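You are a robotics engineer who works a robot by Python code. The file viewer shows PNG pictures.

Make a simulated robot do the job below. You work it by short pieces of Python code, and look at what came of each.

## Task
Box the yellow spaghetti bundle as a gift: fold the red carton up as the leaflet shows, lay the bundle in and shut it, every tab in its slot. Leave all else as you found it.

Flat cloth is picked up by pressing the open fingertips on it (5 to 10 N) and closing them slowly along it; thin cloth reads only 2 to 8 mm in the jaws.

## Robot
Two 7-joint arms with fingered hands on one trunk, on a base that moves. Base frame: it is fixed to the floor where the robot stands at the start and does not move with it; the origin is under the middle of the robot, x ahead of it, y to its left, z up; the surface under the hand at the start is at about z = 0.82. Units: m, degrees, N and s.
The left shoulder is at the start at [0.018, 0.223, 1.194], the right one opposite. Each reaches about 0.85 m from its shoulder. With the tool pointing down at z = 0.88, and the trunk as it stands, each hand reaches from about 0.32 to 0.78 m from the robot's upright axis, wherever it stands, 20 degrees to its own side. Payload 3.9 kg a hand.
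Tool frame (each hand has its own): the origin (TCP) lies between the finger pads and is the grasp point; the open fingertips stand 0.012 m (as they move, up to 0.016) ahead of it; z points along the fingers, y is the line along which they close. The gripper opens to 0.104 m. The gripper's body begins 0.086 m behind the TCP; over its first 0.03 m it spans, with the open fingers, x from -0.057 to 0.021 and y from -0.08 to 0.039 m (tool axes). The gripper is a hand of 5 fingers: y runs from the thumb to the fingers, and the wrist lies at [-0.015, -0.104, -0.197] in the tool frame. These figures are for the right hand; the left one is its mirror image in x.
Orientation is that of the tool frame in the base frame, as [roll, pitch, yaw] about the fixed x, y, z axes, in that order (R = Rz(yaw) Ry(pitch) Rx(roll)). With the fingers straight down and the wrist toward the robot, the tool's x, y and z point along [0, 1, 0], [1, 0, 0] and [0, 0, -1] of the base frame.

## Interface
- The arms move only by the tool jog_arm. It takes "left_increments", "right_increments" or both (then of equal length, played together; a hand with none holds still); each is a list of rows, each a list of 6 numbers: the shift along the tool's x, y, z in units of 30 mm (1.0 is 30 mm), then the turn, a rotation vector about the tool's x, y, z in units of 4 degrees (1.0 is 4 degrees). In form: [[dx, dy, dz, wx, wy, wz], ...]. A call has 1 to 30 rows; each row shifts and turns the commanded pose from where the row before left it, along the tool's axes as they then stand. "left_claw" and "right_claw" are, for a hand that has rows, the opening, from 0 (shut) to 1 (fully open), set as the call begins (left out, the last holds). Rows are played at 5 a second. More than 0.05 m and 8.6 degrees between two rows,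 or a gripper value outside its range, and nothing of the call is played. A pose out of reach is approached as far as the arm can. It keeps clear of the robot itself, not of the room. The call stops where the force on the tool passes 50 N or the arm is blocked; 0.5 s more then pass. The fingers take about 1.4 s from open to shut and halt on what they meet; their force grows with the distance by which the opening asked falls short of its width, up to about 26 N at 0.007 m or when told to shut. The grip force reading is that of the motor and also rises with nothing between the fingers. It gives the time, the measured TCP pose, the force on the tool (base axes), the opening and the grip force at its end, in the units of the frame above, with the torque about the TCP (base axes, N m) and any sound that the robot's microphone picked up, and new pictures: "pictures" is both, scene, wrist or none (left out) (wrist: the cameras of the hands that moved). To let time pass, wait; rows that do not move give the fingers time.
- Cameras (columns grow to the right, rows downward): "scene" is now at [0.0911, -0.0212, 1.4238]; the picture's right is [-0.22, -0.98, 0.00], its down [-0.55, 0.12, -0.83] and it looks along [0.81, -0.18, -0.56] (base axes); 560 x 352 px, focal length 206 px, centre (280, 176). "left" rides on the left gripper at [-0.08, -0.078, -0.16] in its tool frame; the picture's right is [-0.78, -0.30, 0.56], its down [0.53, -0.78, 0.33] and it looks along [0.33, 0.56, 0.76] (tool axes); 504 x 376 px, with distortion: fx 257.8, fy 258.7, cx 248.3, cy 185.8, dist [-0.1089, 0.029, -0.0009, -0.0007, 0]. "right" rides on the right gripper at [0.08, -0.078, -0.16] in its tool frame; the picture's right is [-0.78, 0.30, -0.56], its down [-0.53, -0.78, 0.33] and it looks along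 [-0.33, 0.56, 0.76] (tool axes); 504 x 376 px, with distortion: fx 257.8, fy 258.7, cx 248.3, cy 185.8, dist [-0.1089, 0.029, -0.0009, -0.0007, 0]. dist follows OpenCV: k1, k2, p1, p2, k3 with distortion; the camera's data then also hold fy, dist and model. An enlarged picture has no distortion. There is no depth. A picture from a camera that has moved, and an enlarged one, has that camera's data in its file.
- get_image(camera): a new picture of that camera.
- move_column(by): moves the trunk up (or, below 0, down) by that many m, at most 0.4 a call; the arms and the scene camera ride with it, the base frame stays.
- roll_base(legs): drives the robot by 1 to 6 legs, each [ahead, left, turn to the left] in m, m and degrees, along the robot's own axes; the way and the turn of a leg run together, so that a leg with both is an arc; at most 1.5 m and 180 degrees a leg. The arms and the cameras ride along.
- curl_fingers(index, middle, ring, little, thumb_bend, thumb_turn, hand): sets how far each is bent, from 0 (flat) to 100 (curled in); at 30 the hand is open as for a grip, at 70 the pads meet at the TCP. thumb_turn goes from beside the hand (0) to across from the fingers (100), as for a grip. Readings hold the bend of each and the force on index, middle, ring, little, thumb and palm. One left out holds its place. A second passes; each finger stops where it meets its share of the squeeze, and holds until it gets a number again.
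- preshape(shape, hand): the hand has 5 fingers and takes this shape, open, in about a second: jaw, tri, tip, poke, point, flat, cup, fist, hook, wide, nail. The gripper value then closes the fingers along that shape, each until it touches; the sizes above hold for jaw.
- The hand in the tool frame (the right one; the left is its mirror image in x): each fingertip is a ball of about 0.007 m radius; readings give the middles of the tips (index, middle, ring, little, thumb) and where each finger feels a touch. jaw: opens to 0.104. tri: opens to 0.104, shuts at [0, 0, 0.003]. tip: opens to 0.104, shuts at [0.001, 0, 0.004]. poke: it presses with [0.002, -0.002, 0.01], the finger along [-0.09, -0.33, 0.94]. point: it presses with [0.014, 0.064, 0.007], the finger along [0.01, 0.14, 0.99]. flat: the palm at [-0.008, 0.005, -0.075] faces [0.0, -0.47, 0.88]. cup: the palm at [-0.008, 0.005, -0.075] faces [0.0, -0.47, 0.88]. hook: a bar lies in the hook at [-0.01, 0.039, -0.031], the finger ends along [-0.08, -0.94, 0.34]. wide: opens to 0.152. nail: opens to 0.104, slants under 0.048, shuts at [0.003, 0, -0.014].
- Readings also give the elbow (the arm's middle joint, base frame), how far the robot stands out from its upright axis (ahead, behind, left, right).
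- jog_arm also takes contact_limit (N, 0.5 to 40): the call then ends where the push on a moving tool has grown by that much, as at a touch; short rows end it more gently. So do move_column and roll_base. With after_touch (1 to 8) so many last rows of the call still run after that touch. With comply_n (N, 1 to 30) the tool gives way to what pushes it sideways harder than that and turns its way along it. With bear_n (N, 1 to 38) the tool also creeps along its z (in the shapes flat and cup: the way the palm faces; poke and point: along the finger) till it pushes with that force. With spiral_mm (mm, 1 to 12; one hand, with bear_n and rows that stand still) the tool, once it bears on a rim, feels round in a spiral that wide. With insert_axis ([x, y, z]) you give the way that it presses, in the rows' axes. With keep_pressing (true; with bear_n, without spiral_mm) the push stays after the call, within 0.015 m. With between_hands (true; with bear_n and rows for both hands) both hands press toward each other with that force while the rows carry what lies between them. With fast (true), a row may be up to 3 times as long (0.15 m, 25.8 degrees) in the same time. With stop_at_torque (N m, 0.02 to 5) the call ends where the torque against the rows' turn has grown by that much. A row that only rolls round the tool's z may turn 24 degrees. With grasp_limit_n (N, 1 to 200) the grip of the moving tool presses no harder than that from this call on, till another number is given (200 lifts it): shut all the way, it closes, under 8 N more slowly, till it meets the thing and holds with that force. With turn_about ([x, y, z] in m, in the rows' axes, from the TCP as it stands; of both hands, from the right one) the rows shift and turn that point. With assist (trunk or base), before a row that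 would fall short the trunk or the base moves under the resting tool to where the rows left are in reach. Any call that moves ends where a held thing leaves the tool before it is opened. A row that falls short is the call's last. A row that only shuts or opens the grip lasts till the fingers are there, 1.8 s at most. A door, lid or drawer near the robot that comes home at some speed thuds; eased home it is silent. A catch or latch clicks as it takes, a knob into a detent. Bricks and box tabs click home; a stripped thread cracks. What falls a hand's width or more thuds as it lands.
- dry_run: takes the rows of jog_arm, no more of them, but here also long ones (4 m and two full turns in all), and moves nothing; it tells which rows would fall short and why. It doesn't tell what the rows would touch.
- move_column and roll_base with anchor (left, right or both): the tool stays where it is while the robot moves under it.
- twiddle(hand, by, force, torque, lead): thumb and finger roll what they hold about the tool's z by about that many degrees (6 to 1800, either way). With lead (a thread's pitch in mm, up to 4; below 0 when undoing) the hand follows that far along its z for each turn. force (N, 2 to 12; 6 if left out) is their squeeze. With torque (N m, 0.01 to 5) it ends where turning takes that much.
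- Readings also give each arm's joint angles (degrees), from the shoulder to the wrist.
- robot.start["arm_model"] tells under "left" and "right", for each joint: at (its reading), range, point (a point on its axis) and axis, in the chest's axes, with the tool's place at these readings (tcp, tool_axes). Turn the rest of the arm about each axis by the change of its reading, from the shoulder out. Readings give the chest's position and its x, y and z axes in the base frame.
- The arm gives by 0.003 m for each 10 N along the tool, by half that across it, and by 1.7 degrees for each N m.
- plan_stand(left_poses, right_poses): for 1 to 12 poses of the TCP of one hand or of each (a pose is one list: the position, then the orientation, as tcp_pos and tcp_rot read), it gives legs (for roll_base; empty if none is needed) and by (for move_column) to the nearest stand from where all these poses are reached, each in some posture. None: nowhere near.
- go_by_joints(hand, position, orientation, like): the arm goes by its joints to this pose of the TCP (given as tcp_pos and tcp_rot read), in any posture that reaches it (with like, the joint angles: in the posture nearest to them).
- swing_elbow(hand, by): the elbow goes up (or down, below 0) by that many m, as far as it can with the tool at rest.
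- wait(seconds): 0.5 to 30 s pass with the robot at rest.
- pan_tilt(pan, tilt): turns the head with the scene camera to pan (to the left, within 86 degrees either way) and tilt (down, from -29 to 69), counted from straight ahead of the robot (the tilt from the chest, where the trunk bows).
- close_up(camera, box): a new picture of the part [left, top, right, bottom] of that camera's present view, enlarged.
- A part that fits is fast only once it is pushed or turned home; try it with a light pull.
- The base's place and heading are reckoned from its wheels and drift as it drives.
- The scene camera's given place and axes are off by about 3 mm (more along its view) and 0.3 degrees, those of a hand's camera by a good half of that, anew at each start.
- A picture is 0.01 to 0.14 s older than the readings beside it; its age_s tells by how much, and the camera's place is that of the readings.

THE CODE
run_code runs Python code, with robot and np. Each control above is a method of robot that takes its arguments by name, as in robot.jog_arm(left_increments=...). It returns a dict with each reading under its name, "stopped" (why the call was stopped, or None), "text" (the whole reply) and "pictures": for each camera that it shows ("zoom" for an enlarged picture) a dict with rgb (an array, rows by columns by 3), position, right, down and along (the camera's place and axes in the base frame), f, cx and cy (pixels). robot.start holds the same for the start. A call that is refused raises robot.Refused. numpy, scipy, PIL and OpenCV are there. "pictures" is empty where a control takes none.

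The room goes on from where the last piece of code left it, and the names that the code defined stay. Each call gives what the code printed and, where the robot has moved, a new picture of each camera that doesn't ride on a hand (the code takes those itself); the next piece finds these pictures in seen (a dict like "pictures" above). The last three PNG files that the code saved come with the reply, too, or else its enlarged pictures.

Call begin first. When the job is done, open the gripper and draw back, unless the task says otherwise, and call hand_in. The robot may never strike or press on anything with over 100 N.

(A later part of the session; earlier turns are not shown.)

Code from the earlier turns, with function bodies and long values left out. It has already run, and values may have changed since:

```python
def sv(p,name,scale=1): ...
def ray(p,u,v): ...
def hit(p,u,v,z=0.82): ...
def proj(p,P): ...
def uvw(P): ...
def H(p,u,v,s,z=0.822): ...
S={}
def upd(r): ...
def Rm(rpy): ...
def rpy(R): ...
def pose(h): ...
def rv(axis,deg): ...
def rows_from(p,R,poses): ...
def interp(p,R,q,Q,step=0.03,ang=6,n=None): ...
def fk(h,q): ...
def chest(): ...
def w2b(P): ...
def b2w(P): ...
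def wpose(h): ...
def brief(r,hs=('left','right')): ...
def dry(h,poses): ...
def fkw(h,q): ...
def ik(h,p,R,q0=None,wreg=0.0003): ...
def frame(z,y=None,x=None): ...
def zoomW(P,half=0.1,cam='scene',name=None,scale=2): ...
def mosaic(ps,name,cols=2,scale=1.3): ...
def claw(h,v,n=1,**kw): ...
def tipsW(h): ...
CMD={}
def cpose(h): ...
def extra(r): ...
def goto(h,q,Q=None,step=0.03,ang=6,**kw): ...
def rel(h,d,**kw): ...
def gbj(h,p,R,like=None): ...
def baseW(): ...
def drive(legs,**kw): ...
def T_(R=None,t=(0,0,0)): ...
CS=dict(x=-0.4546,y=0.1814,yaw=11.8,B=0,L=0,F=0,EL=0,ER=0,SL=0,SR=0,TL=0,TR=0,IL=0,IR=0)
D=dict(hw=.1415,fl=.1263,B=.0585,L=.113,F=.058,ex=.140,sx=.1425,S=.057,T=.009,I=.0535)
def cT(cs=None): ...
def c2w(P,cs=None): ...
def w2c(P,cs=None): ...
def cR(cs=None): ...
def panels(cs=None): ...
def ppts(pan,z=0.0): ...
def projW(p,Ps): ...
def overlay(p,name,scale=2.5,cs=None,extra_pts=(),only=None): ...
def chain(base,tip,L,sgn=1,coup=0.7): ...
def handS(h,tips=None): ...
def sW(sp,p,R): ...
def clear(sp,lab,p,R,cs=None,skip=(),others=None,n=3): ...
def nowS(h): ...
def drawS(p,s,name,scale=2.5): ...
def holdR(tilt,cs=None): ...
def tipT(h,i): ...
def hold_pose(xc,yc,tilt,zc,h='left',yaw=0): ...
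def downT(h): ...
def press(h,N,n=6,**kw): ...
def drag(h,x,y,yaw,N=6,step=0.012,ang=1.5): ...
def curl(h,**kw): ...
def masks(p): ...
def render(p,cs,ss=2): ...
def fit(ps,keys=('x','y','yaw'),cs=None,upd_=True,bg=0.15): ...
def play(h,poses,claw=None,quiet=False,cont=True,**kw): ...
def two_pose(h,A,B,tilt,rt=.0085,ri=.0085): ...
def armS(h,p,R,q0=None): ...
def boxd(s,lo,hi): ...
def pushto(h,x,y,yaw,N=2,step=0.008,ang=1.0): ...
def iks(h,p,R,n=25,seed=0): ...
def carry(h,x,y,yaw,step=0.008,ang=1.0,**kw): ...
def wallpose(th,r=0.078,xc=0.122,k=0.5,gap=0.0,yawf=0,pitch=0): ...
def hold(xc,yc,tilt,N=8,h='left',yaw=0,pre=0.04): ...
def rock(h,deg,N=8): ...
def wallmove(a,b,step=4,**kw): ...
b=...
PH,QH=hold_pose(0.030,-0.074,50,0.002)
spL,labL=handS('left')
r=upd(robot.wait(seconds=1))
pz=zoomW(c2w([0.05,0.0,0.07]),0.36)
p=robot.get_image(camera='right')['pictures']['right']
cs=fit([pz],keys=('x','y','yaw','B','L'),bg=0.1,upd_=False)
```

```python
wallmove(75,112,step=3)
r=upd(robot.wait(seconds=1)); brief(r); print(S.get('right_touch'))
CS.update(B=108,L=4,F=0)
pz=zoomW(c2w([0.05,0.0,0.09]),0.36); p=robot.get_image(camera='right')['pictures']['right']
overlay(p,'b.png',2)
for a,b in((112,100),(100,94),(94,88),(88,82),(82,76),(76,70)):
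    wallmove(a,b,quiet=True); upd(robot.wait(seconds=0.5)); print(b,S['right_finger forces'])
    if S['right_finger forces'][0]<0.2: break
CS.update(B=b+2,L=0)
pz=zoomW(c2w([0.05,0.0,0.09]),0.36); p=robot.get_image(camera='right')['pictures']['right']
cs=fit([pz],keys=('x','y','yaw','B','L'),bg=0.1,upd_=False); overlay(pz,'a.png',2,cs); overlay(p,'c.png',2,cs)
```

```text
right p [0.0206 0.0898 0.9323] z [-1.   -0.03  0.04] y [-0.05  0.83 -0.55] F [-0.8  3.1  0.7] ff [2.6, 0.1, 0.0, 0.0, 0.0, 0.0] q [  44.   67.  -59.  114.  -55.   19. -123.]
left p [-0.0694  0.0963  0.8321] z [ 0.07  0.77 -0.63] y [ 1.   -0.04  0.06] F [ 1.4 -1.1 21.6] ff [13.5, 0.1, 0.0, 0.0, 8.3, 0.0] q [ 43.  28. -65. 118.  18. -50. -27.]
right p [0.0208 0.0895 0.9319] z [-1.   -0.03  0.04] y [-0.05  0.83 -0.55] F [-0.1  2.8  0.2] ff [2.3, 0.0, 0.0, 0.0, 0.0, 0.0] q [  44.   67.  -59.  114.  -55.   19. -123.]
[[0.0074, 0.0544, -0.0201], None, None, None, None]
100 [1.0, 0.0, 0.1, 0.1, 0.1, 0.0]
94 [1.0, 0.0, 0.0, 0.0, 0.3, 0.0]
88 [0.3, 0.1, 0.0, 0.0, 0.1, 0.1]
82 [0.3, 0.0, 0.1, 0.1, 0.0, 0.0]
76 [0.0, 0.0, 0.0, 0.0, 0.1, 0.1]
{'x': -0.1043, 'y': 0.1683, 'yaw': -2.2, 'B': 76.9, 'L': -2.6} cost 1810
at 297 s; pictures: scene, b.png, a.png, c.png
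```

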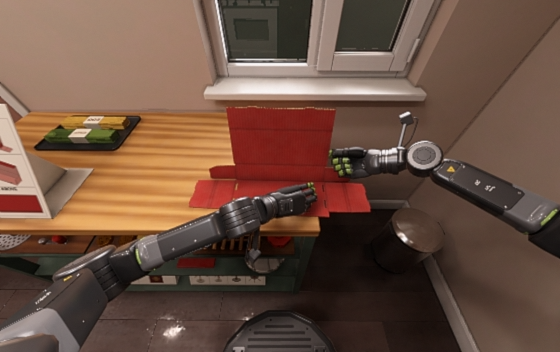

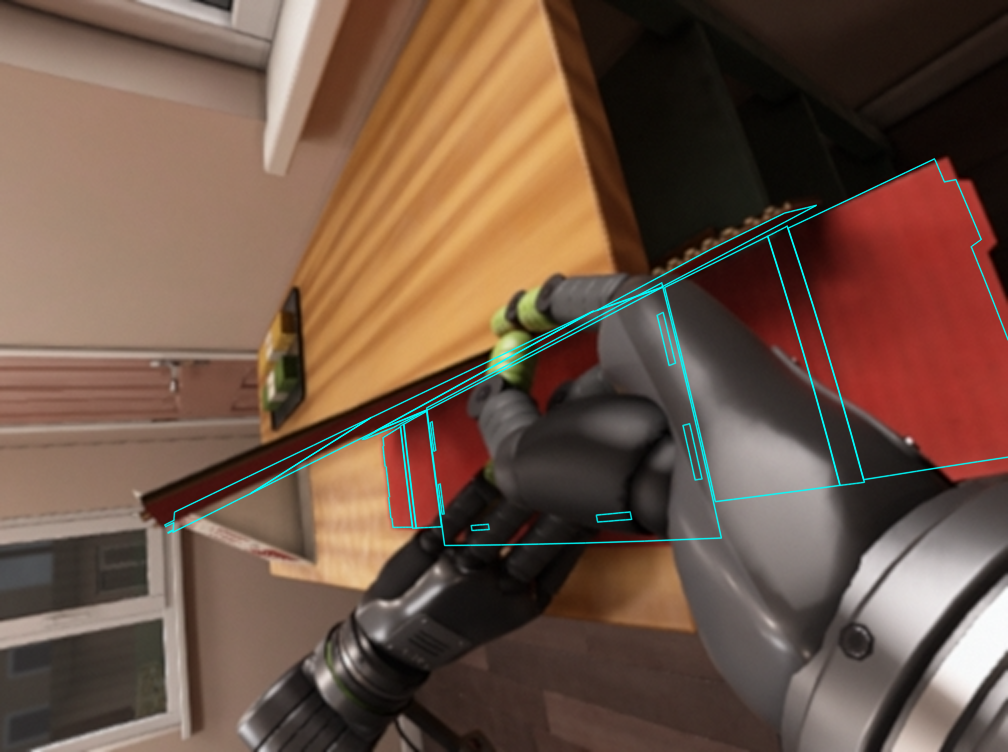

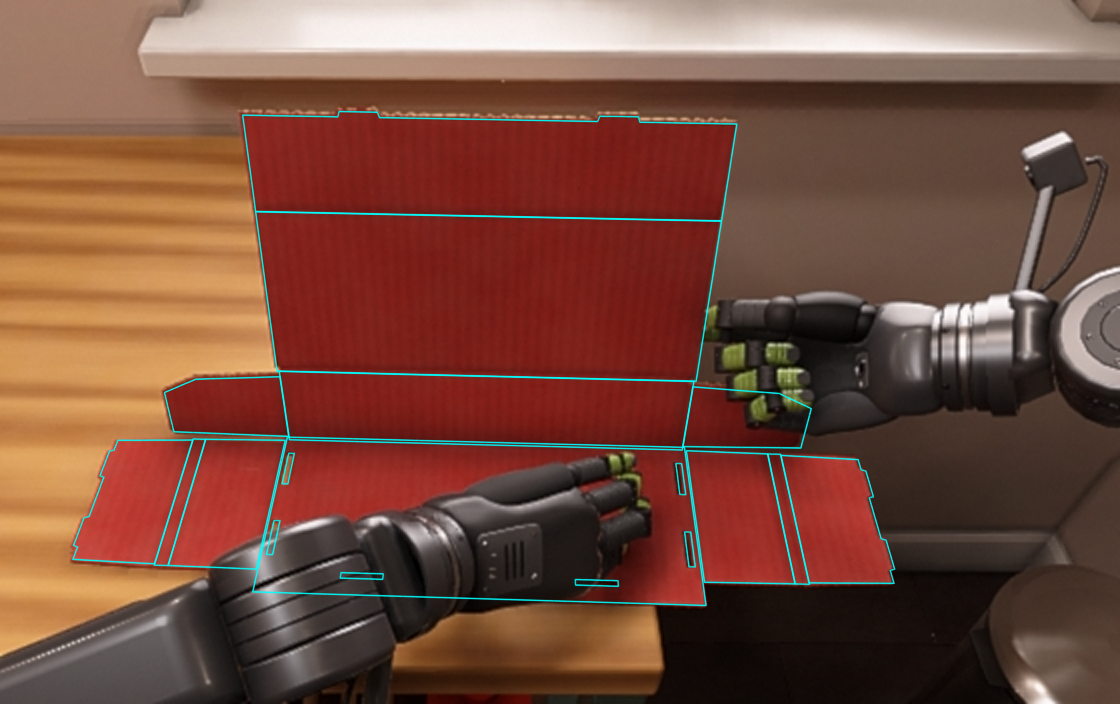

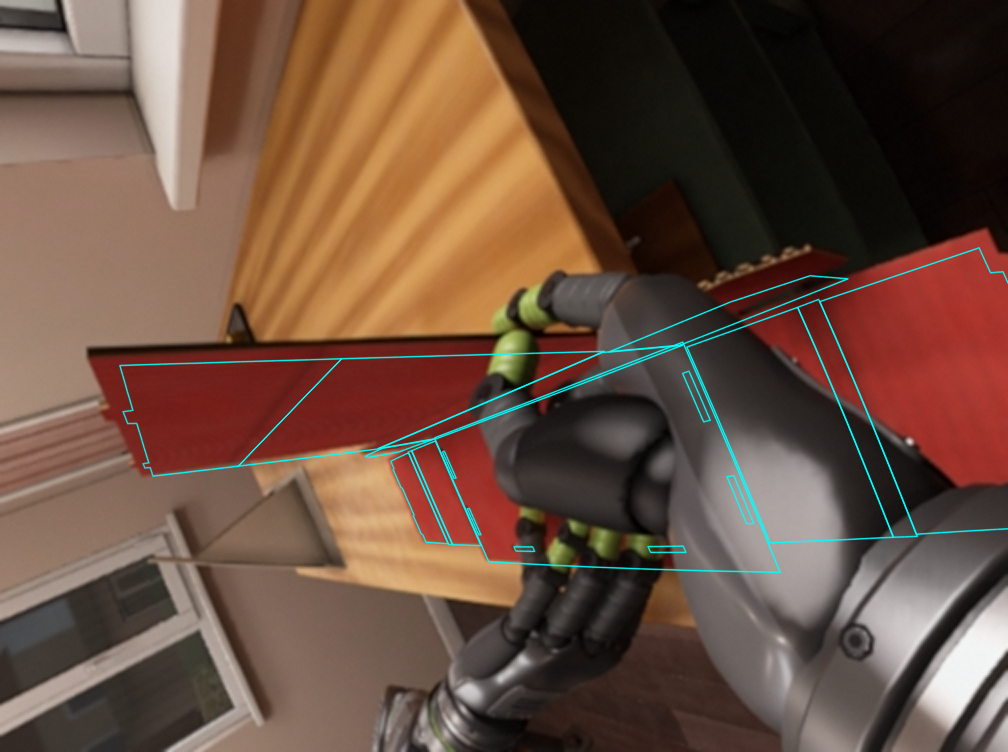

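```python
CS.update(x=-0.1043,y=0.1725,yaw=-2.2,B=76,L=0)
CMD.pop('left',None); rel('left',[0,0,0.015],quiet=True)
hold(0.030,-0.092,50,N=12,pre=0.015); rock('left',1.5,N=22)
spL,labL=handS('left'); spR,labR=handS('right'); oth=nowS('left')
for th in(115,122,128): print('holder',th,clear(spL,labL,*wpose('left'),dict(CS,B=th,L=4),skip=('index','thumb3','middle3'),n=2))
for th in(112,120,128,132):
    P,Q=wallpose(th,r=0.088,pitch=4,gap=0.005); q,e,_,_=ik('right',P,Q)
    print('  ',th,clear(spR,labR,P,Q,dict(CS,B=th-5,L=3),skip=('index',),others=oth,n=3),np.round(q),round(e,3))
```

```text
left p [-0.0764  0.0812  0.8332] z [ 0.06  0.76 -0.65] y [ 1.   -0.04  0.05] F [ 0.8  0.5 12.7] ff [7.2, 0.1, 0.0, 0.1, 5.5, 0.0] q [ 42.  29. -66. 121.  17. -53. -26.]
left p [-0.074   0.082   0.8328] z [ 0.06  0.76 -0.64] y [ 1.   -0.04  0.05] F [ 1.4  0.6 22.8] ff [20.6, 0.1, 0.0, 0.1, 2.1, 0.0] q [ 42.  29. -66. 121.  16. -52. -26.]
holder 115 [(11.3, 'floor', 'thumb2'), (14.3, 'table', 'thumb2')]
holder 122 [(11.3, 'floor', 'thumb2'), (14.3, 'table', 'thumb2')]
holder 128 [(11.3, 'floor', 'thumb2'), (12.8, 'L', 'little3')]
   112 [(3.3, 'L', 'thumb3'), (35.4, 'F', 'thumb2'), (38.1, 'ER', 'middle1')] [  20.   55.  -26.  114.  -80.   35. -107.] 0.0
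   120 [(2.4, 'L', 'thumb3'), (32.0, 'F', 'thumb2'), (37.3, 'IR', 'little1')] [  13.   52.  -20.  116.  -81.   35. -112.] 0.0
   128 [(1.7, 'L', 'thumb3'), (27.5, 'IR', 'little1'), (28.4, 'TR', 'little1')] [   7.   47.  -14.  117.  -83.   37. -119.] 0.0
   132 [(1.5, 'L', 'thumb3'), (22.2, 'IR', 'little1'), (23.2, 'TR', 'little1')] [   4.   45.  -12.  117.  -83.   38. -123.] 0.0
at 307 s; pictures: scene
```

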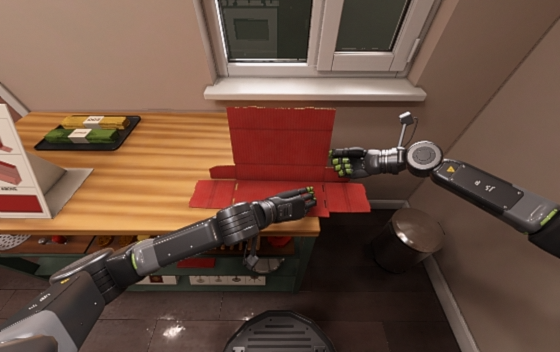

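```python
def balance(h,N,bias=0):
    f=S[h+'_finger forces']; d=(f[4]-f[0]+bias)/12
    if abs(d)>0.25: return rock(h,float(np.clip(d,-2,2)),N)
balance('left',22,4)
wallmove(76,112,step=4,quiet=True); wallmove(112,127,step=3)
r=upd(robot.wait(seconds=1.5)); brief(r); print(S.get('right_touch'))
CS.update(B=121,L=3,F=0)
p=robot.get_image(camera='right')['pictures']['right']; overlay(p,'b.png',2)
wallmove(127,84,step=4)
CS.update(B=88,L=0)
pz=zoomW(c2w([0.05,0.0,0.09]),0.36); p=robot.get_image(camera='right')['pictures']['right']
cs=fit([pz],keys=('x','y','yaw','B','L'),bg=0.1,upd_=False); overlay(pz,'a.png',2,cs); overlay(p,'c.png',2,cs)
```

```text
left p [-0.0746  0.0822  0.8326] z [ 0.07  0.76 -0.64] y [ 1.   -0.03  0.07] F [ 1.8  1.1 22.5] ff [17.2, 0.0, 0.0, 0.0, 4.8, 0.0] q [ 41.  29. -65. 121.  16. -51. -26.]
right p [0.0174 0.0635 0.9161] z [-1.   -0.02  0.04] y [-0.03  0.9  -0.44] F [-0.1  3.4  0.8] ff [2.6, 0.0, 0.0, 0.0, 0.0, 0.0] q [  29.   67.  -49.  117.  -50.   14. -140.]
left p [-0.0741  0.0821  0.8324] z [ 0.07  0.76 -0.64] y [ 1.   -0.04  0.07] F [ 2.5  1.6 22.5] ff [17.3, 0.0, 0.0, 0.0, 4.3, 0.0] q [ 41.  29. -65. 121.  16. -51. -26.]
right p [0.0173 0.0631 0.916 ] z [-1.   -0.02  0.04] y [-0.03  0.9  -0.44] F [-0.2  3.   0.7] ff [2.3, 0.1, 0.0, 0.1, 0.0, 0.1] q [  29.   67.  -49.  117.  -50.   14. -140.]
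[[0.0079, 0.0558, -0.0206], None, None, None, None]
right p [0.0208 0.137  0.9442] z [-1.   -0.01  0.06] y [-0.05  0.67 -0.74] F [-0.3 -0.   0.9] ff [0.0, 0.1, 0.0, 0.0, 0.0, 0.1] q [  60.   62.  -69.  104.  -56.   30. -104.]
{'x': -0.1042, 'y': 0.1682, 'yaw': -2.2, 'B': 92.2, 'L': 1.3} cost 1673
at 322 s; pictures: scene, b.png, a.png, c.png
```

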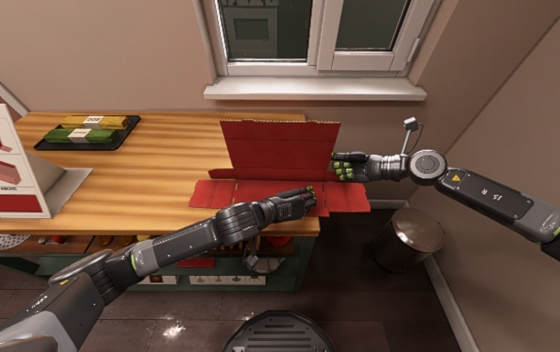

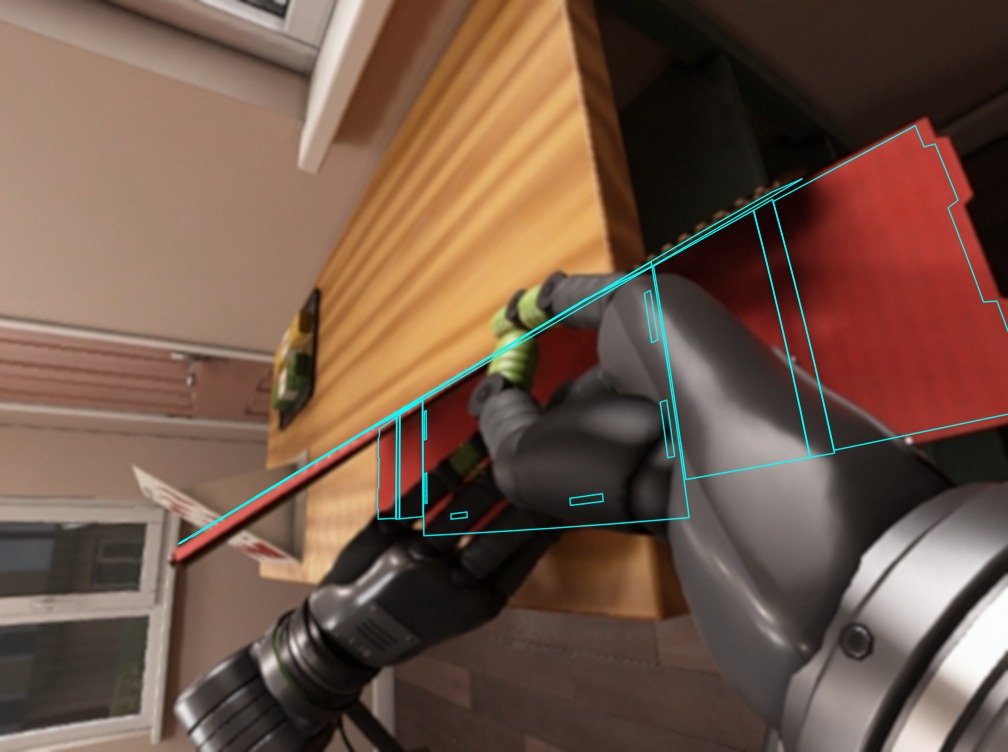

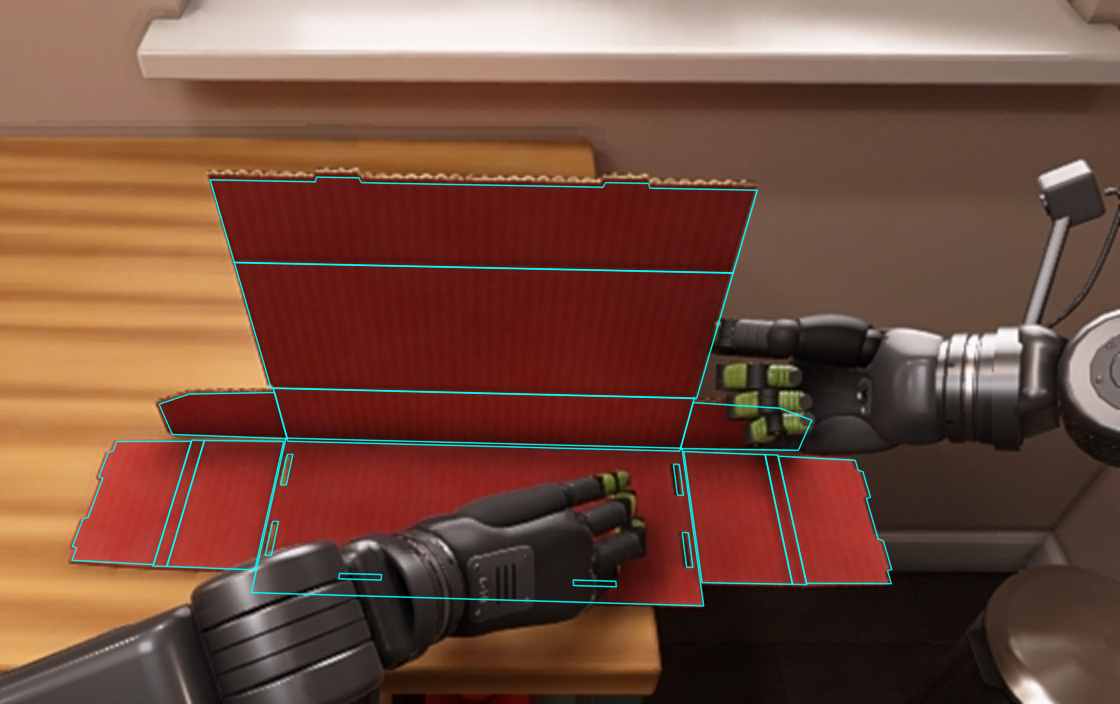

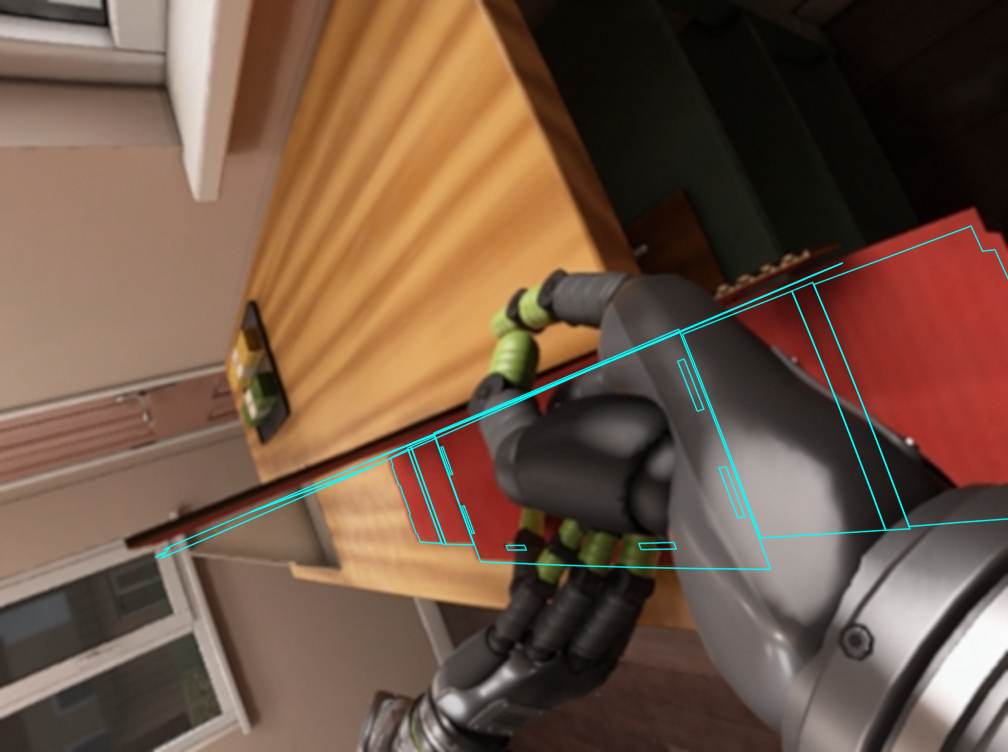

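```python
CS.update(x=-0.1043,y=0.1725,yaw=-2.2,B=92,L=1)
rel('right',[0.06,0.01,0.01])
CMD.pop('left',None); rel('left',[0,0,0.015],quiet=True)
hold(-0.02,-0.075,40,N=10,pre=0.015); balance('left',10)
def earpose(h,th,r=0.062,zc=0.022,gap=0.0,pitch=25,k=0.25,roll=0,y0=0):
    s=1 if h=='right' else -1; t=np.radians(th); off=0.0015+0.0072+gap
    tip=c2w([s*(0.140+r*np.cos(t)+off*np.sin(t)),-r*np.sin(t)+off*np.cos(t),zc])
    Q=cR()@rv([0,0,1],s*(y0+k*(th-120)*-1))@rv([0,1,0],-s*pitch)@rv([1,0,0],roll)@frame([-s,0,0],y=[0,0,-1])
    return tip-Q@tipT(h,0),Q
oth=nowS('left')
for pitch,k,y0 in((25,0,0),(35,0,0),(25,0.25,-25),(35,0.25,-25)):
    print(pitch,k,y0); q=None
    for th in(0,30,60,90,122):
        P,Q=earpose('right',th,pitch=pitch,k=k,y0=y0); q,e,_,_=ik('right',P,Q,q)
        print('  ',th,np.round(Q[:,2],2),clear(spR,labR,P,Q,dict(CS,ER=th),skip=('index3',),others=oth,n=3),np.round(q),round(e,3))
```

```text
right p [0.0826 0.149  0.9557] z [-1.   -0.01  0.06] y [-0.05  0.67 -0.74] F [-0.2 -0.7 -0.4] ff [0.1, 0.0, 0.0, 0.1, 0.0, 0.0] q [  57.   66.  -62.   97.  -47.   40. -114.]
left p [-0.1264  0.1013  0.8345] z [ 0.05  0.63 -0.78] y [ 1.   -0.04  0.04] F [-0.   0.1  8.5] ff [5.8, 0.0, 0.0, 0.0, 3.6, 0.0] q [ 49.  37. -63. 118.  41. -51. -31.]
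25 0 0
   0 [-0.91  0.03 -0.42] [(-1.2, 'ER', 'index2'), (26.0, 'IR', 'index2'), (26.2, 'TR', 'index2')] [ 84.  53. -83.  88. -73.  72. -57.] 0.0
   30 [-0.91  0.03 -0.42] [(5.5, 'ER', 'index2'), (23.6, 'IR', 'index2'), (23.6, 'TR', 'index2')] [ 82.  57. -82.  97. -75.  70. -52.] 0.0
   60 [-0.91  0.03 -0.42] [(10.0, 'ER', 'index2'), (23.6, 'SR', 'index2'), (24.7, 'TR', 'index2')] [ 81.  58. -81. 104. -78.  69. -46.] 0.0
   90 [-0.91  0.03 -0.42] [(11.6, 'ER', 'index2'), (23.6, 'SR', 'index2'), (29.1, 'floor', 'index2')] [ 81.  55. -81. 108. -81.  68. -40.] 0.0
   122 [-0.91  0.03 -0.42] [(8.2, 'ER', 'thumb3'), (23.6, 'floor', 'index2'), (27.2, 'SR', 'index2')] [ 82.  50. -82. 106. -83.  67. -35.] 0.0
35 0 0
   0 [-0.82  0.03 -0.57] [(-1.5, 'ER', 'index2'), (27.7, 'TR', 'index2'), (27.8, 'IR', 'index2')] [ 90.  48. -89.  90. -80.  75. -49.] 0.0
   30 [-0.82  0.03 -0.57] [(4.4, 'ER', 'index2'), (25.5, 'IR', 'index2'), (25.5, 'TR', 'index2')] [ 89.  52. -88.  98. -82.  74. -44.] 0.0
   60 [-0.82  0.03 -0.57] [(8.0, 'ER', 'index2'), (25.5, 'SR', 'index2'), (27.3, 'TR', 'index2')] [ 88.  53. -88. 105. -84.  74. -37.] 0.0
   90 [-0.82  0.03 -0.57] [(6.9, 'ER', 'thumb3'), (25.5, 'SR', 'index2'), (29.7, 'floor', 'index2')] [ 89.  50. -89. 108. -85.  73. -31.] 0.0
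   122 [-0.82  0.03 -0.57] [(4.4, 'ER', 'thumb3'), (10.1, 'F', 'cam'), (25.5, 'floor', 'index2')] [ 89.  44. -90. 106. -86.  72. -28.] 0.0
25 0.25 -25
   0 [-0.91 -0.04 -0.42] [(0.4, 'ER', 'index2'), (26.4, 'IR', 'index2'), (26.6, 'TR', 'index2')] [ 85.  51. -85.  85. -71.  74. -63.] 0.0
   30 [-0.9   0.07 -0.42] [(5.0, 'ER', 'index2'), (23.6, 'IR', 'index2'), (23.6, 'TR', 'index2')] [ 81.  57. -81.  98. -77.  70. -49.] 0.0
   60 [-0.89  0.19 -0.42] [(8.6, 'ER', 'index2'), (23.6, 'SR', 'index2'), (24.8, 'TR', 'index2')] [ 79.  59. -79. 108. -84.  66. -32.] 0.0
   90 [-0.85  0.31 -0.42] [(10.7, 'ER', 'index2'), (23.6, 'SR', 'index2'), (28.7, 'floor', 'index2')] [ 78.  57. -79. 115. -93.  64. -15.] 0.0
   122 [-0.8   0.42 -0.42] [(10.8, 'ER', 'thumb3'), (23.6, 'floor', 'index2'), (28.0, 'SR', 'index2')] [  80.   50.  -82.  116. -101.   63.    3.] 0.0
35 0.25 -25
   0 [-0.82 -0.04 -0.57] [(0.1, 'ER', 'index2'), (28.0, 'TR', 'index2'), (28.2, 'IR', 'index2')] [ 90.  48. -90.  88. -78.  76. -55.] 0.0
   30 [-0.82  0.07 -0.57] [(4.0, 'ER', 'index2'), (25.5, 'IR', 'index2'), (25.5, 'TR', 'index2')] [ 89.  52. -88.  99. -82.  74. -40.] 0.0
   60 [-0.8   0.17 -0.57] [(6.8, 'ER', 'index2'), (25.5, 'SR', 'index2'), (27.4, 'TR', 'index2')] [ 87.  53. -87. 108. -87.  72. -25.] 0.0
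   90 [-0.77  0.28 -0.57] [(7.5, 'ER', 'thumb3'), (25.5, 'SR', 'index2'), (29.3, 'floor', 'index2')] [ 88.  50. -88. 112. -92.  71.  -9.] 0.0
   122 [-0.73  0.38 -0.57] [(5.7, 'ER', 'thumb3'), (25.5, 'floor', 'index2'), (27.3, 'F', 'cam')] [ 90.  43. -90. 111. -96.  70.   6.] 0.0
at 331 s; pictures: scene
```

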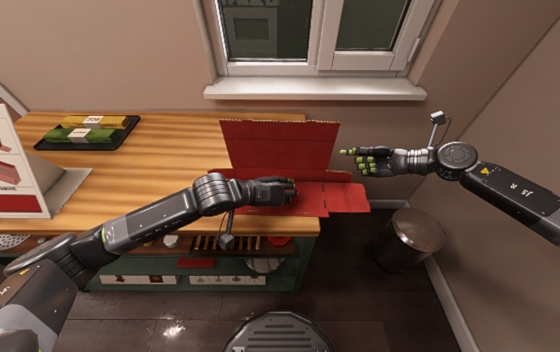

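```python
EK=dict(pitch=25,k=0.25,y0=-25)
P,Q=earpose('right',0,gap=0.016,**EK)
goto('right',P+[0.02,0,0.07],Q); goto('right',P,Q,step=0.012)
def earmove(h,a,b,step=5,**kw):
    n=max(1,int(np.ceil(abs(b-a)/step)))
    return play(h,[earpose(h,t,**EK) for t in np.linspace(a,b,n+1)],**kw)
earmove('right',0,60); print(S.get('right_touch'))
earmove('right',60,115); print(S.get('right_touch'))
CS['ER']=115
pz=zoomW(c2w([0.10,-0.03,0.04]),0.2); overlay(pz,'a.png',2)
earmove('right',115,70)
CS['ER']=85
pz=zoomW(c2w([0.10,-0.03,0.04]),0.2); overlay(pz,'b.png',2)
p=robot.get_image(camera='right')['pictures']['right']; overlay(p,'c.png',2)
```

```text
right p [0.0936 0.1739 0.9672] z [-0.91 -0.04 -0.42] y [ 0.42  0.03 -0.91] F [ 0.2 -0.7  0.5] ff [0.0, 0.1, 0.0, 0.0, 0.0, 0.0] q [ 89.  51. -77.  81. -70.  85. -63.]
right p [0.0725 0.1734 0.8989] z [-0.91 -0.04 -0.42] y [ 0.42  0.03 -0.91] F [ 0.2  0.3 -0.6] ff [0.1, 0.0, 0.0, 0.1, 0.0, 0.1] q [ 83.  49. -81.  82. -72.  76. -64.]
right p [0.0456 0.1064 0.8992] z [-0.89  0.19 -0.42] y [ 0.41 -0.08 -0.91] F [1.1 0.3 0.3] ff [0.7, 0.0, 0.0, 0.1, 0.1, 0.0] q [ 81.  60. -82. 109. -83.  64. -33.]
[[0.009, 0.0608, 0.0032], None, None, None, None]
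right p [-0.0155  0.1063  0.8998] z [-0.82  0.4  -0.42] y [ 0.38 -0.18 -0.91] F [ 0.6  0.5 -0.3] ff [0.6, 0.1, 0.0, 0.0, 0.0, 0.0] q [ 83.  52. -85. 117. -98.  61.   0.]
[[0.0138, 0.0593, 0.0063], None, None, None, None]
right p [0.0359 0.1028 0.8998] z [-0.88  0.23 -0.41] y [ 0.4  -0.11 -0.91] F [ 0.7 -0.1  0.8] ff [0.1, 0.0, 0.0, 0.0, 0.0, 0.0] q [ 82.  59. -83. 111. -85.  63. -27.]
at 348 s; pictures: scene, a.png, b.png, c.png
```

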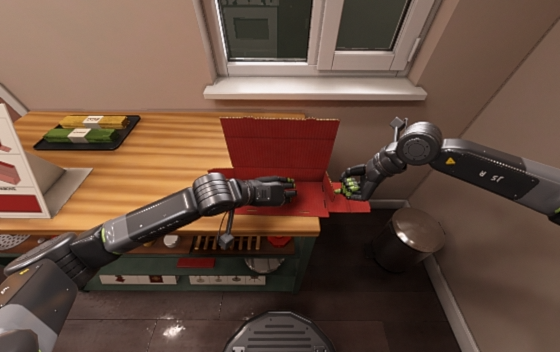

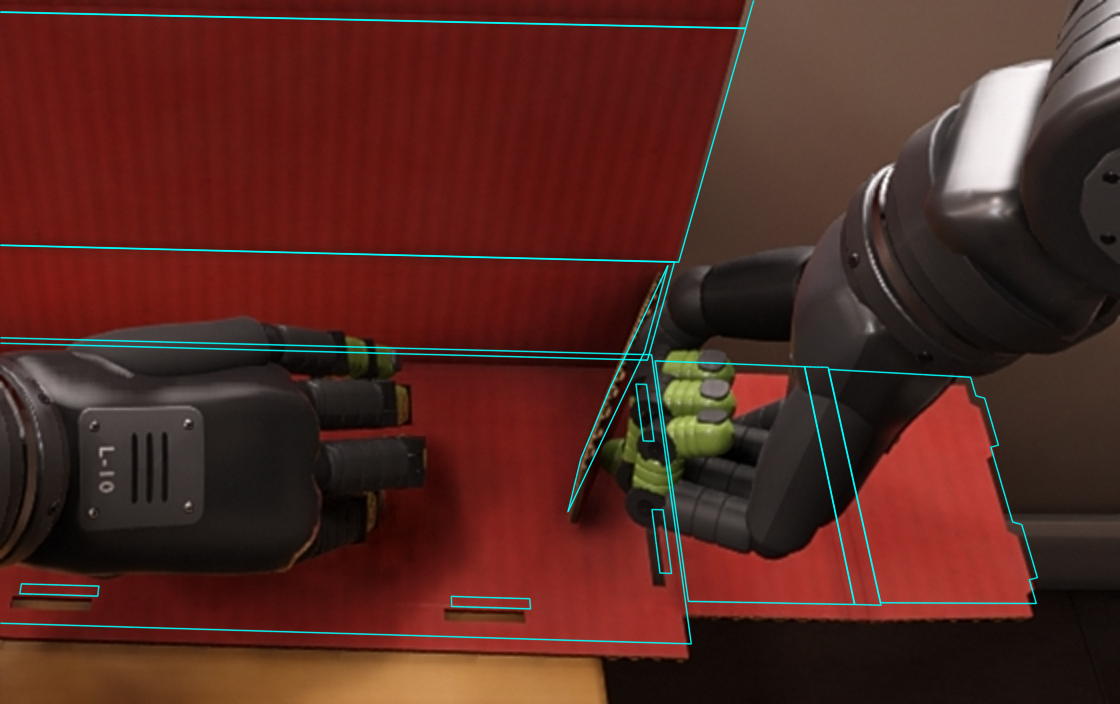

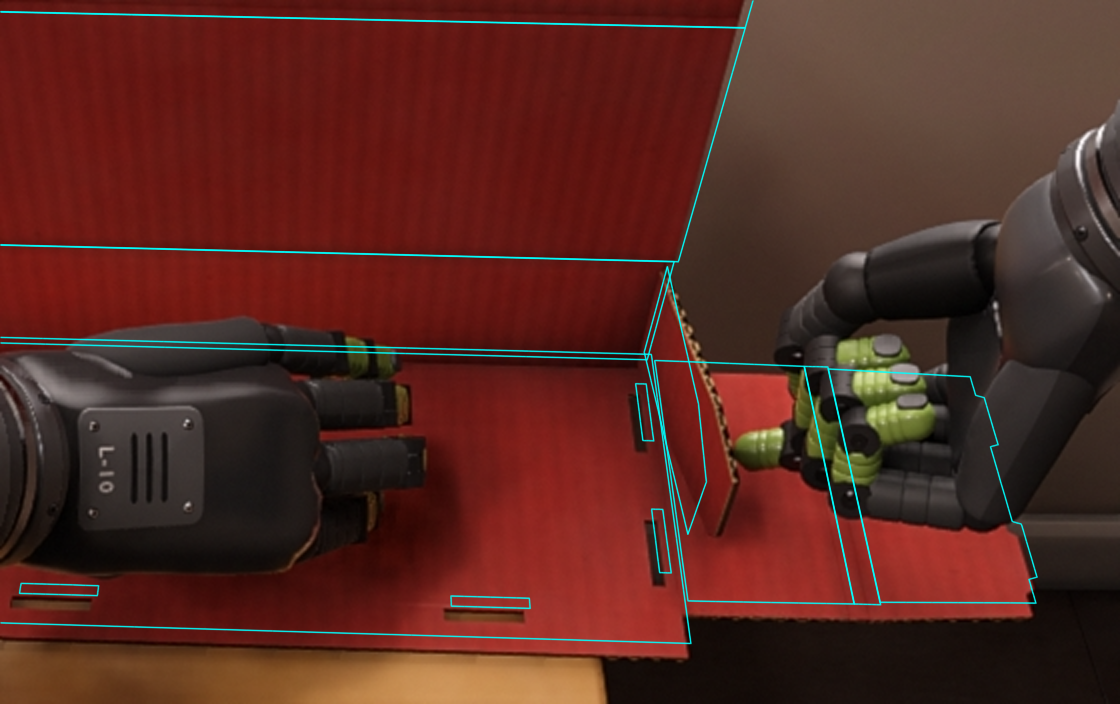

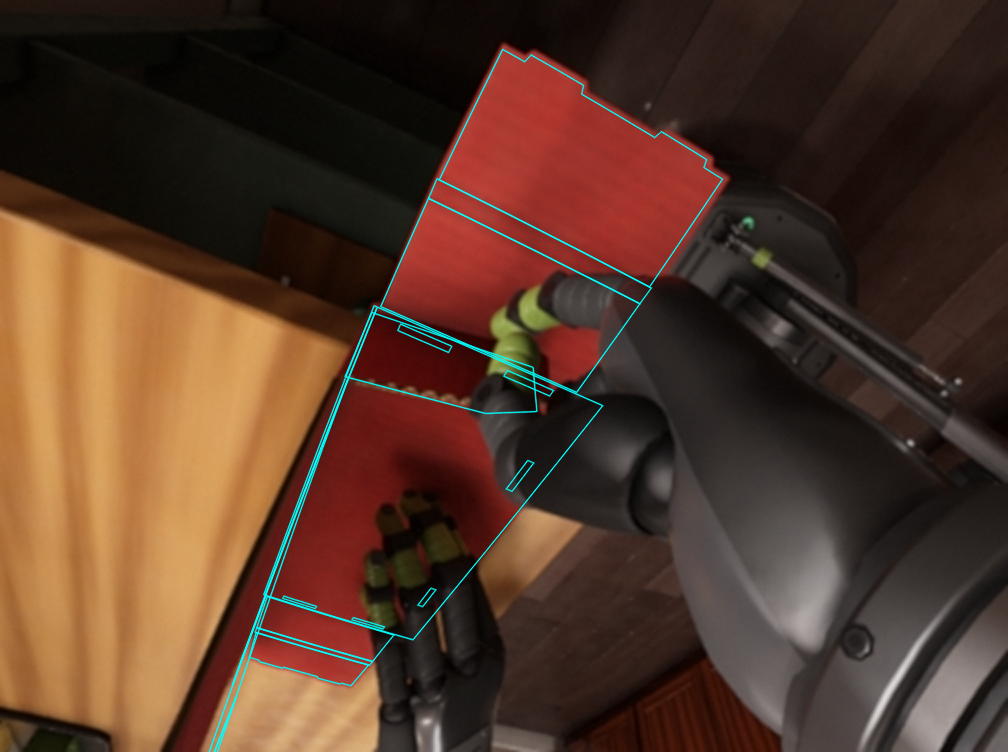

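```python
earmove('right',70,55)
pz=zoomW(c2w([0.10,-0.03,0.04]),0.2); CS['ER']=72
SC=np.array([-0.0,-0.0045])
def sceneCS(): return dict(CS,x=CS['x']+SC[0],y=CS['y']+SC[1])
overlay(pz,'b.png',2,sceneCS())
oth=nowS('left')
for th in(122,130,138):
    P,Q=earpose('right',th,**EK); q,e,_,_=ik('right',P,Q)
    print('  ',th,np.round(Q[:,2],2),clear(spR,labR,P,Q,dict(CS,ER=th),skip=('index3',),others=oth,n=4),np.round(q),round(e,3))
```

```text
right p [0.0497 0.111  0.8978] z [-0.89  0.17 -0.42] y [ 0.41 -0.08 -0.91] F [0.3 0.  0.7] ff [0.0, 0.0, 0.1, 0.1, 0.0, 0.1] q [ 81.  59. -82. 107. -81.  65. -36.]
   122 [-0.8   0.42 -0.42] [(10.7, 'ER', 'thumb3'), (23.5, 'floor', 'index2'), (27.9, 'SR', 'index2'), (31.2, 'table', 'index2')] [  81.   51.  -82.  116. -100.   63.    3.] 0.0
   130 [-0.79  0.45 -0.42] [(9.9, 'ER', 'thumb3'), (23.5, 'floor', 'index2'), (28.2, 'table', 'index2'), (32.2, 'SR', 'index2')] [  82.   49.  -83.  116. -102.   63.    7.] 0.0
   138 [-0.77  0.48 -0.42] [(9.1, 'ER', 'thumb3'), (23.5, 'floor', 'index2'), (26.7, 'table', 'index2'), (32.3, 'L', 'thumb2')] [  82.   47.  -84.  115. -103.   63.   10.] 0.0
at 352 s; pictures: scene, b.png
```

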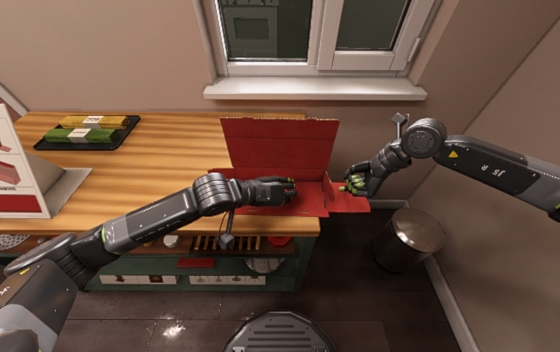

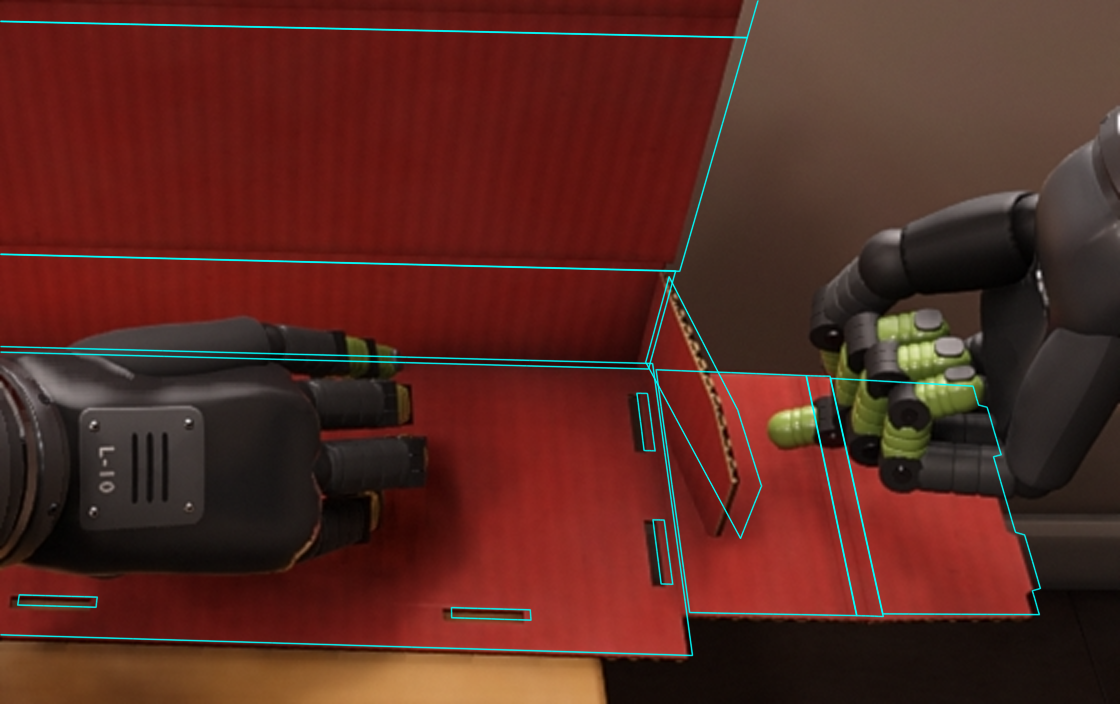

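```python
CS['x']-=0.0015
earmove('right',55,130); upd(robot.wait(seconds=0.5))
earmove('right',130,65)
CS['ER']=90
pz=zoomW(c2w([0.10,-0.03,0.04]),0.16); overlay(pz,'b.png',2,sceneCS()); sv(pz,'a.png',2)
```

```text
right p [-0.029   0.1141  0.8984] z [-0.79  0.45 -0.42] y [ 0.36 -0.21 -0.91] F [ 0.2 -1.2 -0.1] ff [0.6, 0.0, 0.0, 0.0, 0.0, 0.0] q [  84.   49.  -86.  116. -101.   61.    7.]
right p [0.039  0.1051 0.8975] z [-0.88  0.21 -0.41] y [ 0.4  -0.1  -0.91] F [ 0.1 -0.9  0.5] ff [0.1, 0.1, 0.0, 0.0, 0.0, 0.0] q [ 82.  59. -83. 110. -84.  63. -29.]
at 362 s; pictures: scene, b.png, a.png
```

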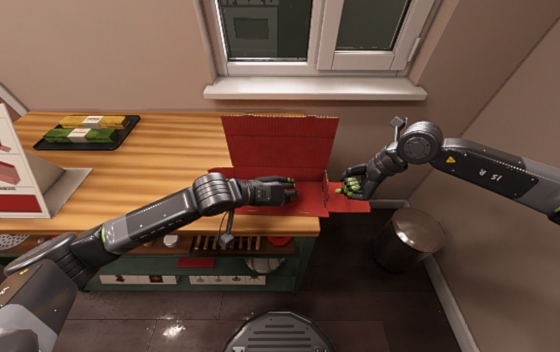

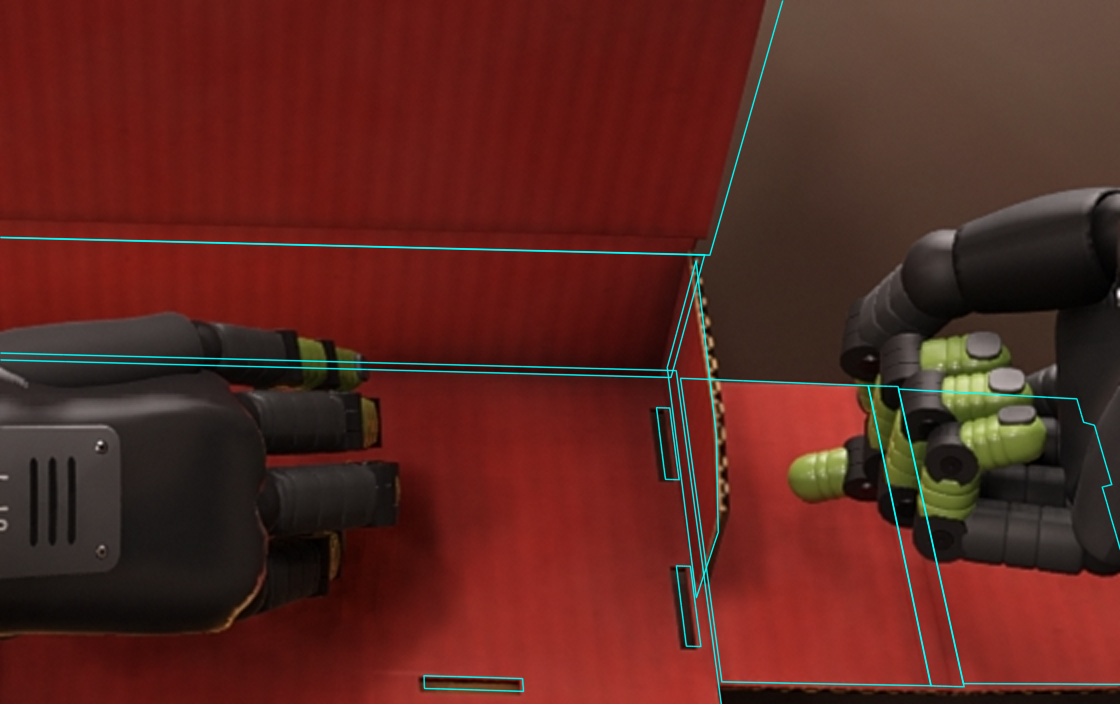

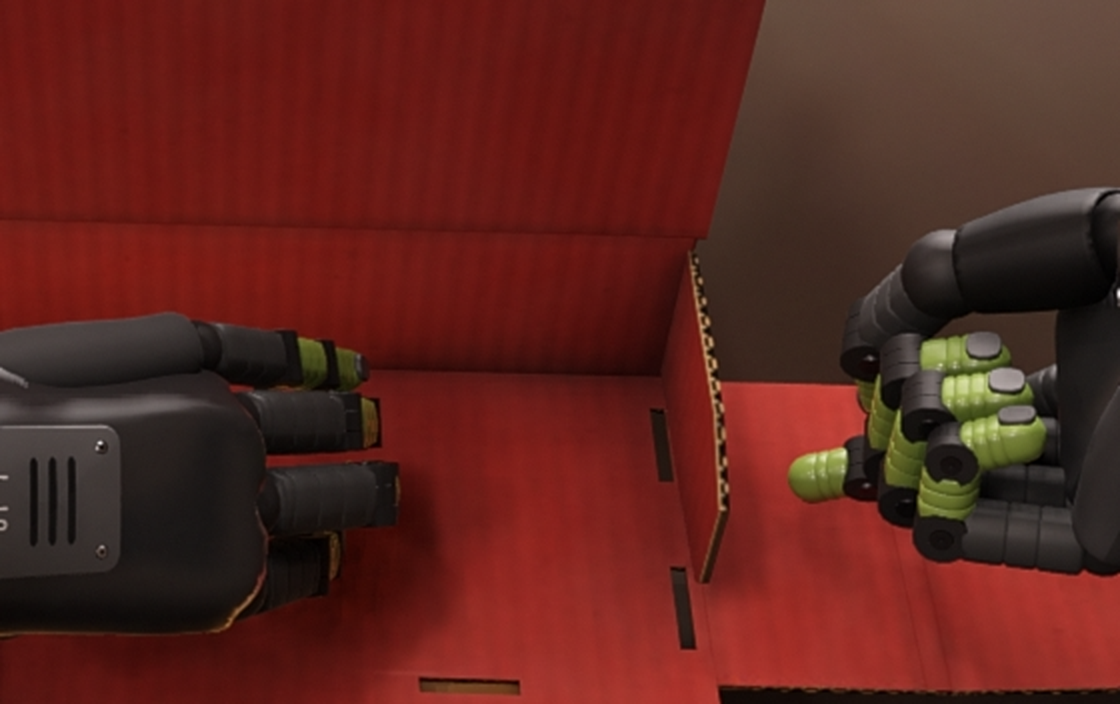

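```python
def panels(cs=None):
    cs=cs or CS; T0=cT(cs)@T_(t=(0,0,.0015)); hw=D['hw']; out={}; ho=D.get('ho',0)
    def J(ax,a,t): return T_(t=np.array(t)+[0,0,ho])@T_(rv(ax,a))@T_(t=(0,0,-ho))
    out['floor']=(T0,[(-hw,0),(hw,0),(hw,-D['fl']),(-hw,-D['fl'])])
    TB=T0@J([1,0,0],cs['B'],(0,0,0)); out['B']=(TB,[(-.139,0),(.139,0),(.139,D['B']),(-.139,D['B'])])
    TL=TB@J([1,0,0],cs['L'],(0,D['B'],0)); out['L']=(TL,[(-hw,0),(hw,0),(hw,D['L']),(-hw,D['L'])])
    TF=TL@J([1,0,0],cs['F'],(0,D['L'],0)); f=D['F']
    out['F']=(TF,[(-hw,0),(hw,0),(hw,f),(.0865,f),(.0855,f+.003),(.0635,f+.003),(.0625,f),(-.0625,f),(-.0635,f+.003),(-.0855,f+.003),(-.0865,f),(-hw,f)])
    for s,n in((1,'R'),(-1,'L')):
        TE=TB@J([0,-s,0],cs['E'+n],(s*D['ex'],0,0)); out['E'+n]=(TE,[(0,.003),(s*.0825,.0045),(s*.0825,.0385),(s*.0585,.0503),(0,.054)])
        TS=T0@J([0,-s,0],cs['S'+n],(s*D['sx'],0,0)); out['S'+n]=(TS,[(0,-.003),(s*D['S'],-.004),(s*D['S'],-.109),(0,-.1097)])
        TT=TS@J([0,-s,0],cs['T'+n],(s*D['S'],0,0)); out['T'+n]=(TT,[(0,-.004),(s*D['T'],-.004),(s*D['T'],-.109),(0,-.109)])
        TI=TT@J([0,-s,0],cs['I'+n],(s*D['T'],0,0)); i=D['I']
        out['I'+n]=(TI,[(0,-.005),(s*i,-.007),(s*i,-.016),(s*(i+.003),-.017),(s*(i+.003),-.039),(s*i,-.040),(s*i,-.073),(s*(i+.003),-.074),(s*(i+.003),-.096),(s*i,-.097),(s*i,-.1065),(0,-.108)])
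        for k,(y0,y1) in enumerate([(-.0147,-.0415),(-.072,-.0986)]): out[f'slot{n}{k}']=(T0,[(s*.134,y0),(s*.138,y0),(s*.138,y1),(s*.134,y1)])
        out['slotF'+n]=(T0,[(s*.061,-.1105),(s*.088,-.1105),(s*.088,-.1145),(s*.061,-.1145)])
    return out
D['ho']=0.0015; D['ex']=0.139; CS.update(B=90,L=2,ER=88)
rel('right',[0.05,-0.02,0.08])
CMD.pop('left',None); rel('left',[0,-0.02,0.05],quiet=True); rel('left',[-0.25,-0.04,0.13])
upd(robot.preshape(shape='point',hand='left')); upd(robot.preshape(shape='jaw',hand='right'))
pz=zoomW(c2w([0.0,0.0,0.09]),0.34); cs=fit([pz],keys=('x','y','yaw','B','L','ER'),bg=0.1,upd_=False); overlay(pz,'a.png',2.4,cs)
P,Q=earpose('left',0,gap=0.016,**EK); print(P); o=iks('left',P+[-0.03,-0.05,0.13],Q,10)
```

```text
right p [0.0889 0.0835 0.9777] z [-0.89  0.21 -0.41] y [ 0.4  -0.1  -0.91] F [ 0.2 -0.5  0.9] ff [0.1, 0.1, 0.0, 0.0, 0.1, 0.0] q [ 91.  68. -79. 113. -73.  73. -34.]
left p [-0.376   0.0427  1.0125] z [ 0.05  0.63 -0.78] y [ 1.   -0.04  0.03] F [-0.7 -1.1 -0.9] ff [0.1, 0.1, 0.0, 0.1, 0.0, 0.1] q [ 55.  92. -40. 129. 114. -46. -73.]
{'x': -0.106, 'y': 0.1679, 'yaw': -2.1, 'B': 88.2, 'L': 1.3, 'ER': 99.6} cost 1039
[-0.2865  0.1893  0.8969]
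   [106.  55. -91.  86. -59.  86. -65.] elbow [-0.589 -0.125  1.161]
   [101.  55. -85.  86. 118. -89. 116.] elbow [-0.589 -0.123  1.148]
   [ 132.  -16.  134.   86. -116.  -91.   33.] elbow [-0.256 -0.066  1.307]
at 372 s; pictures: scene, a.png
```

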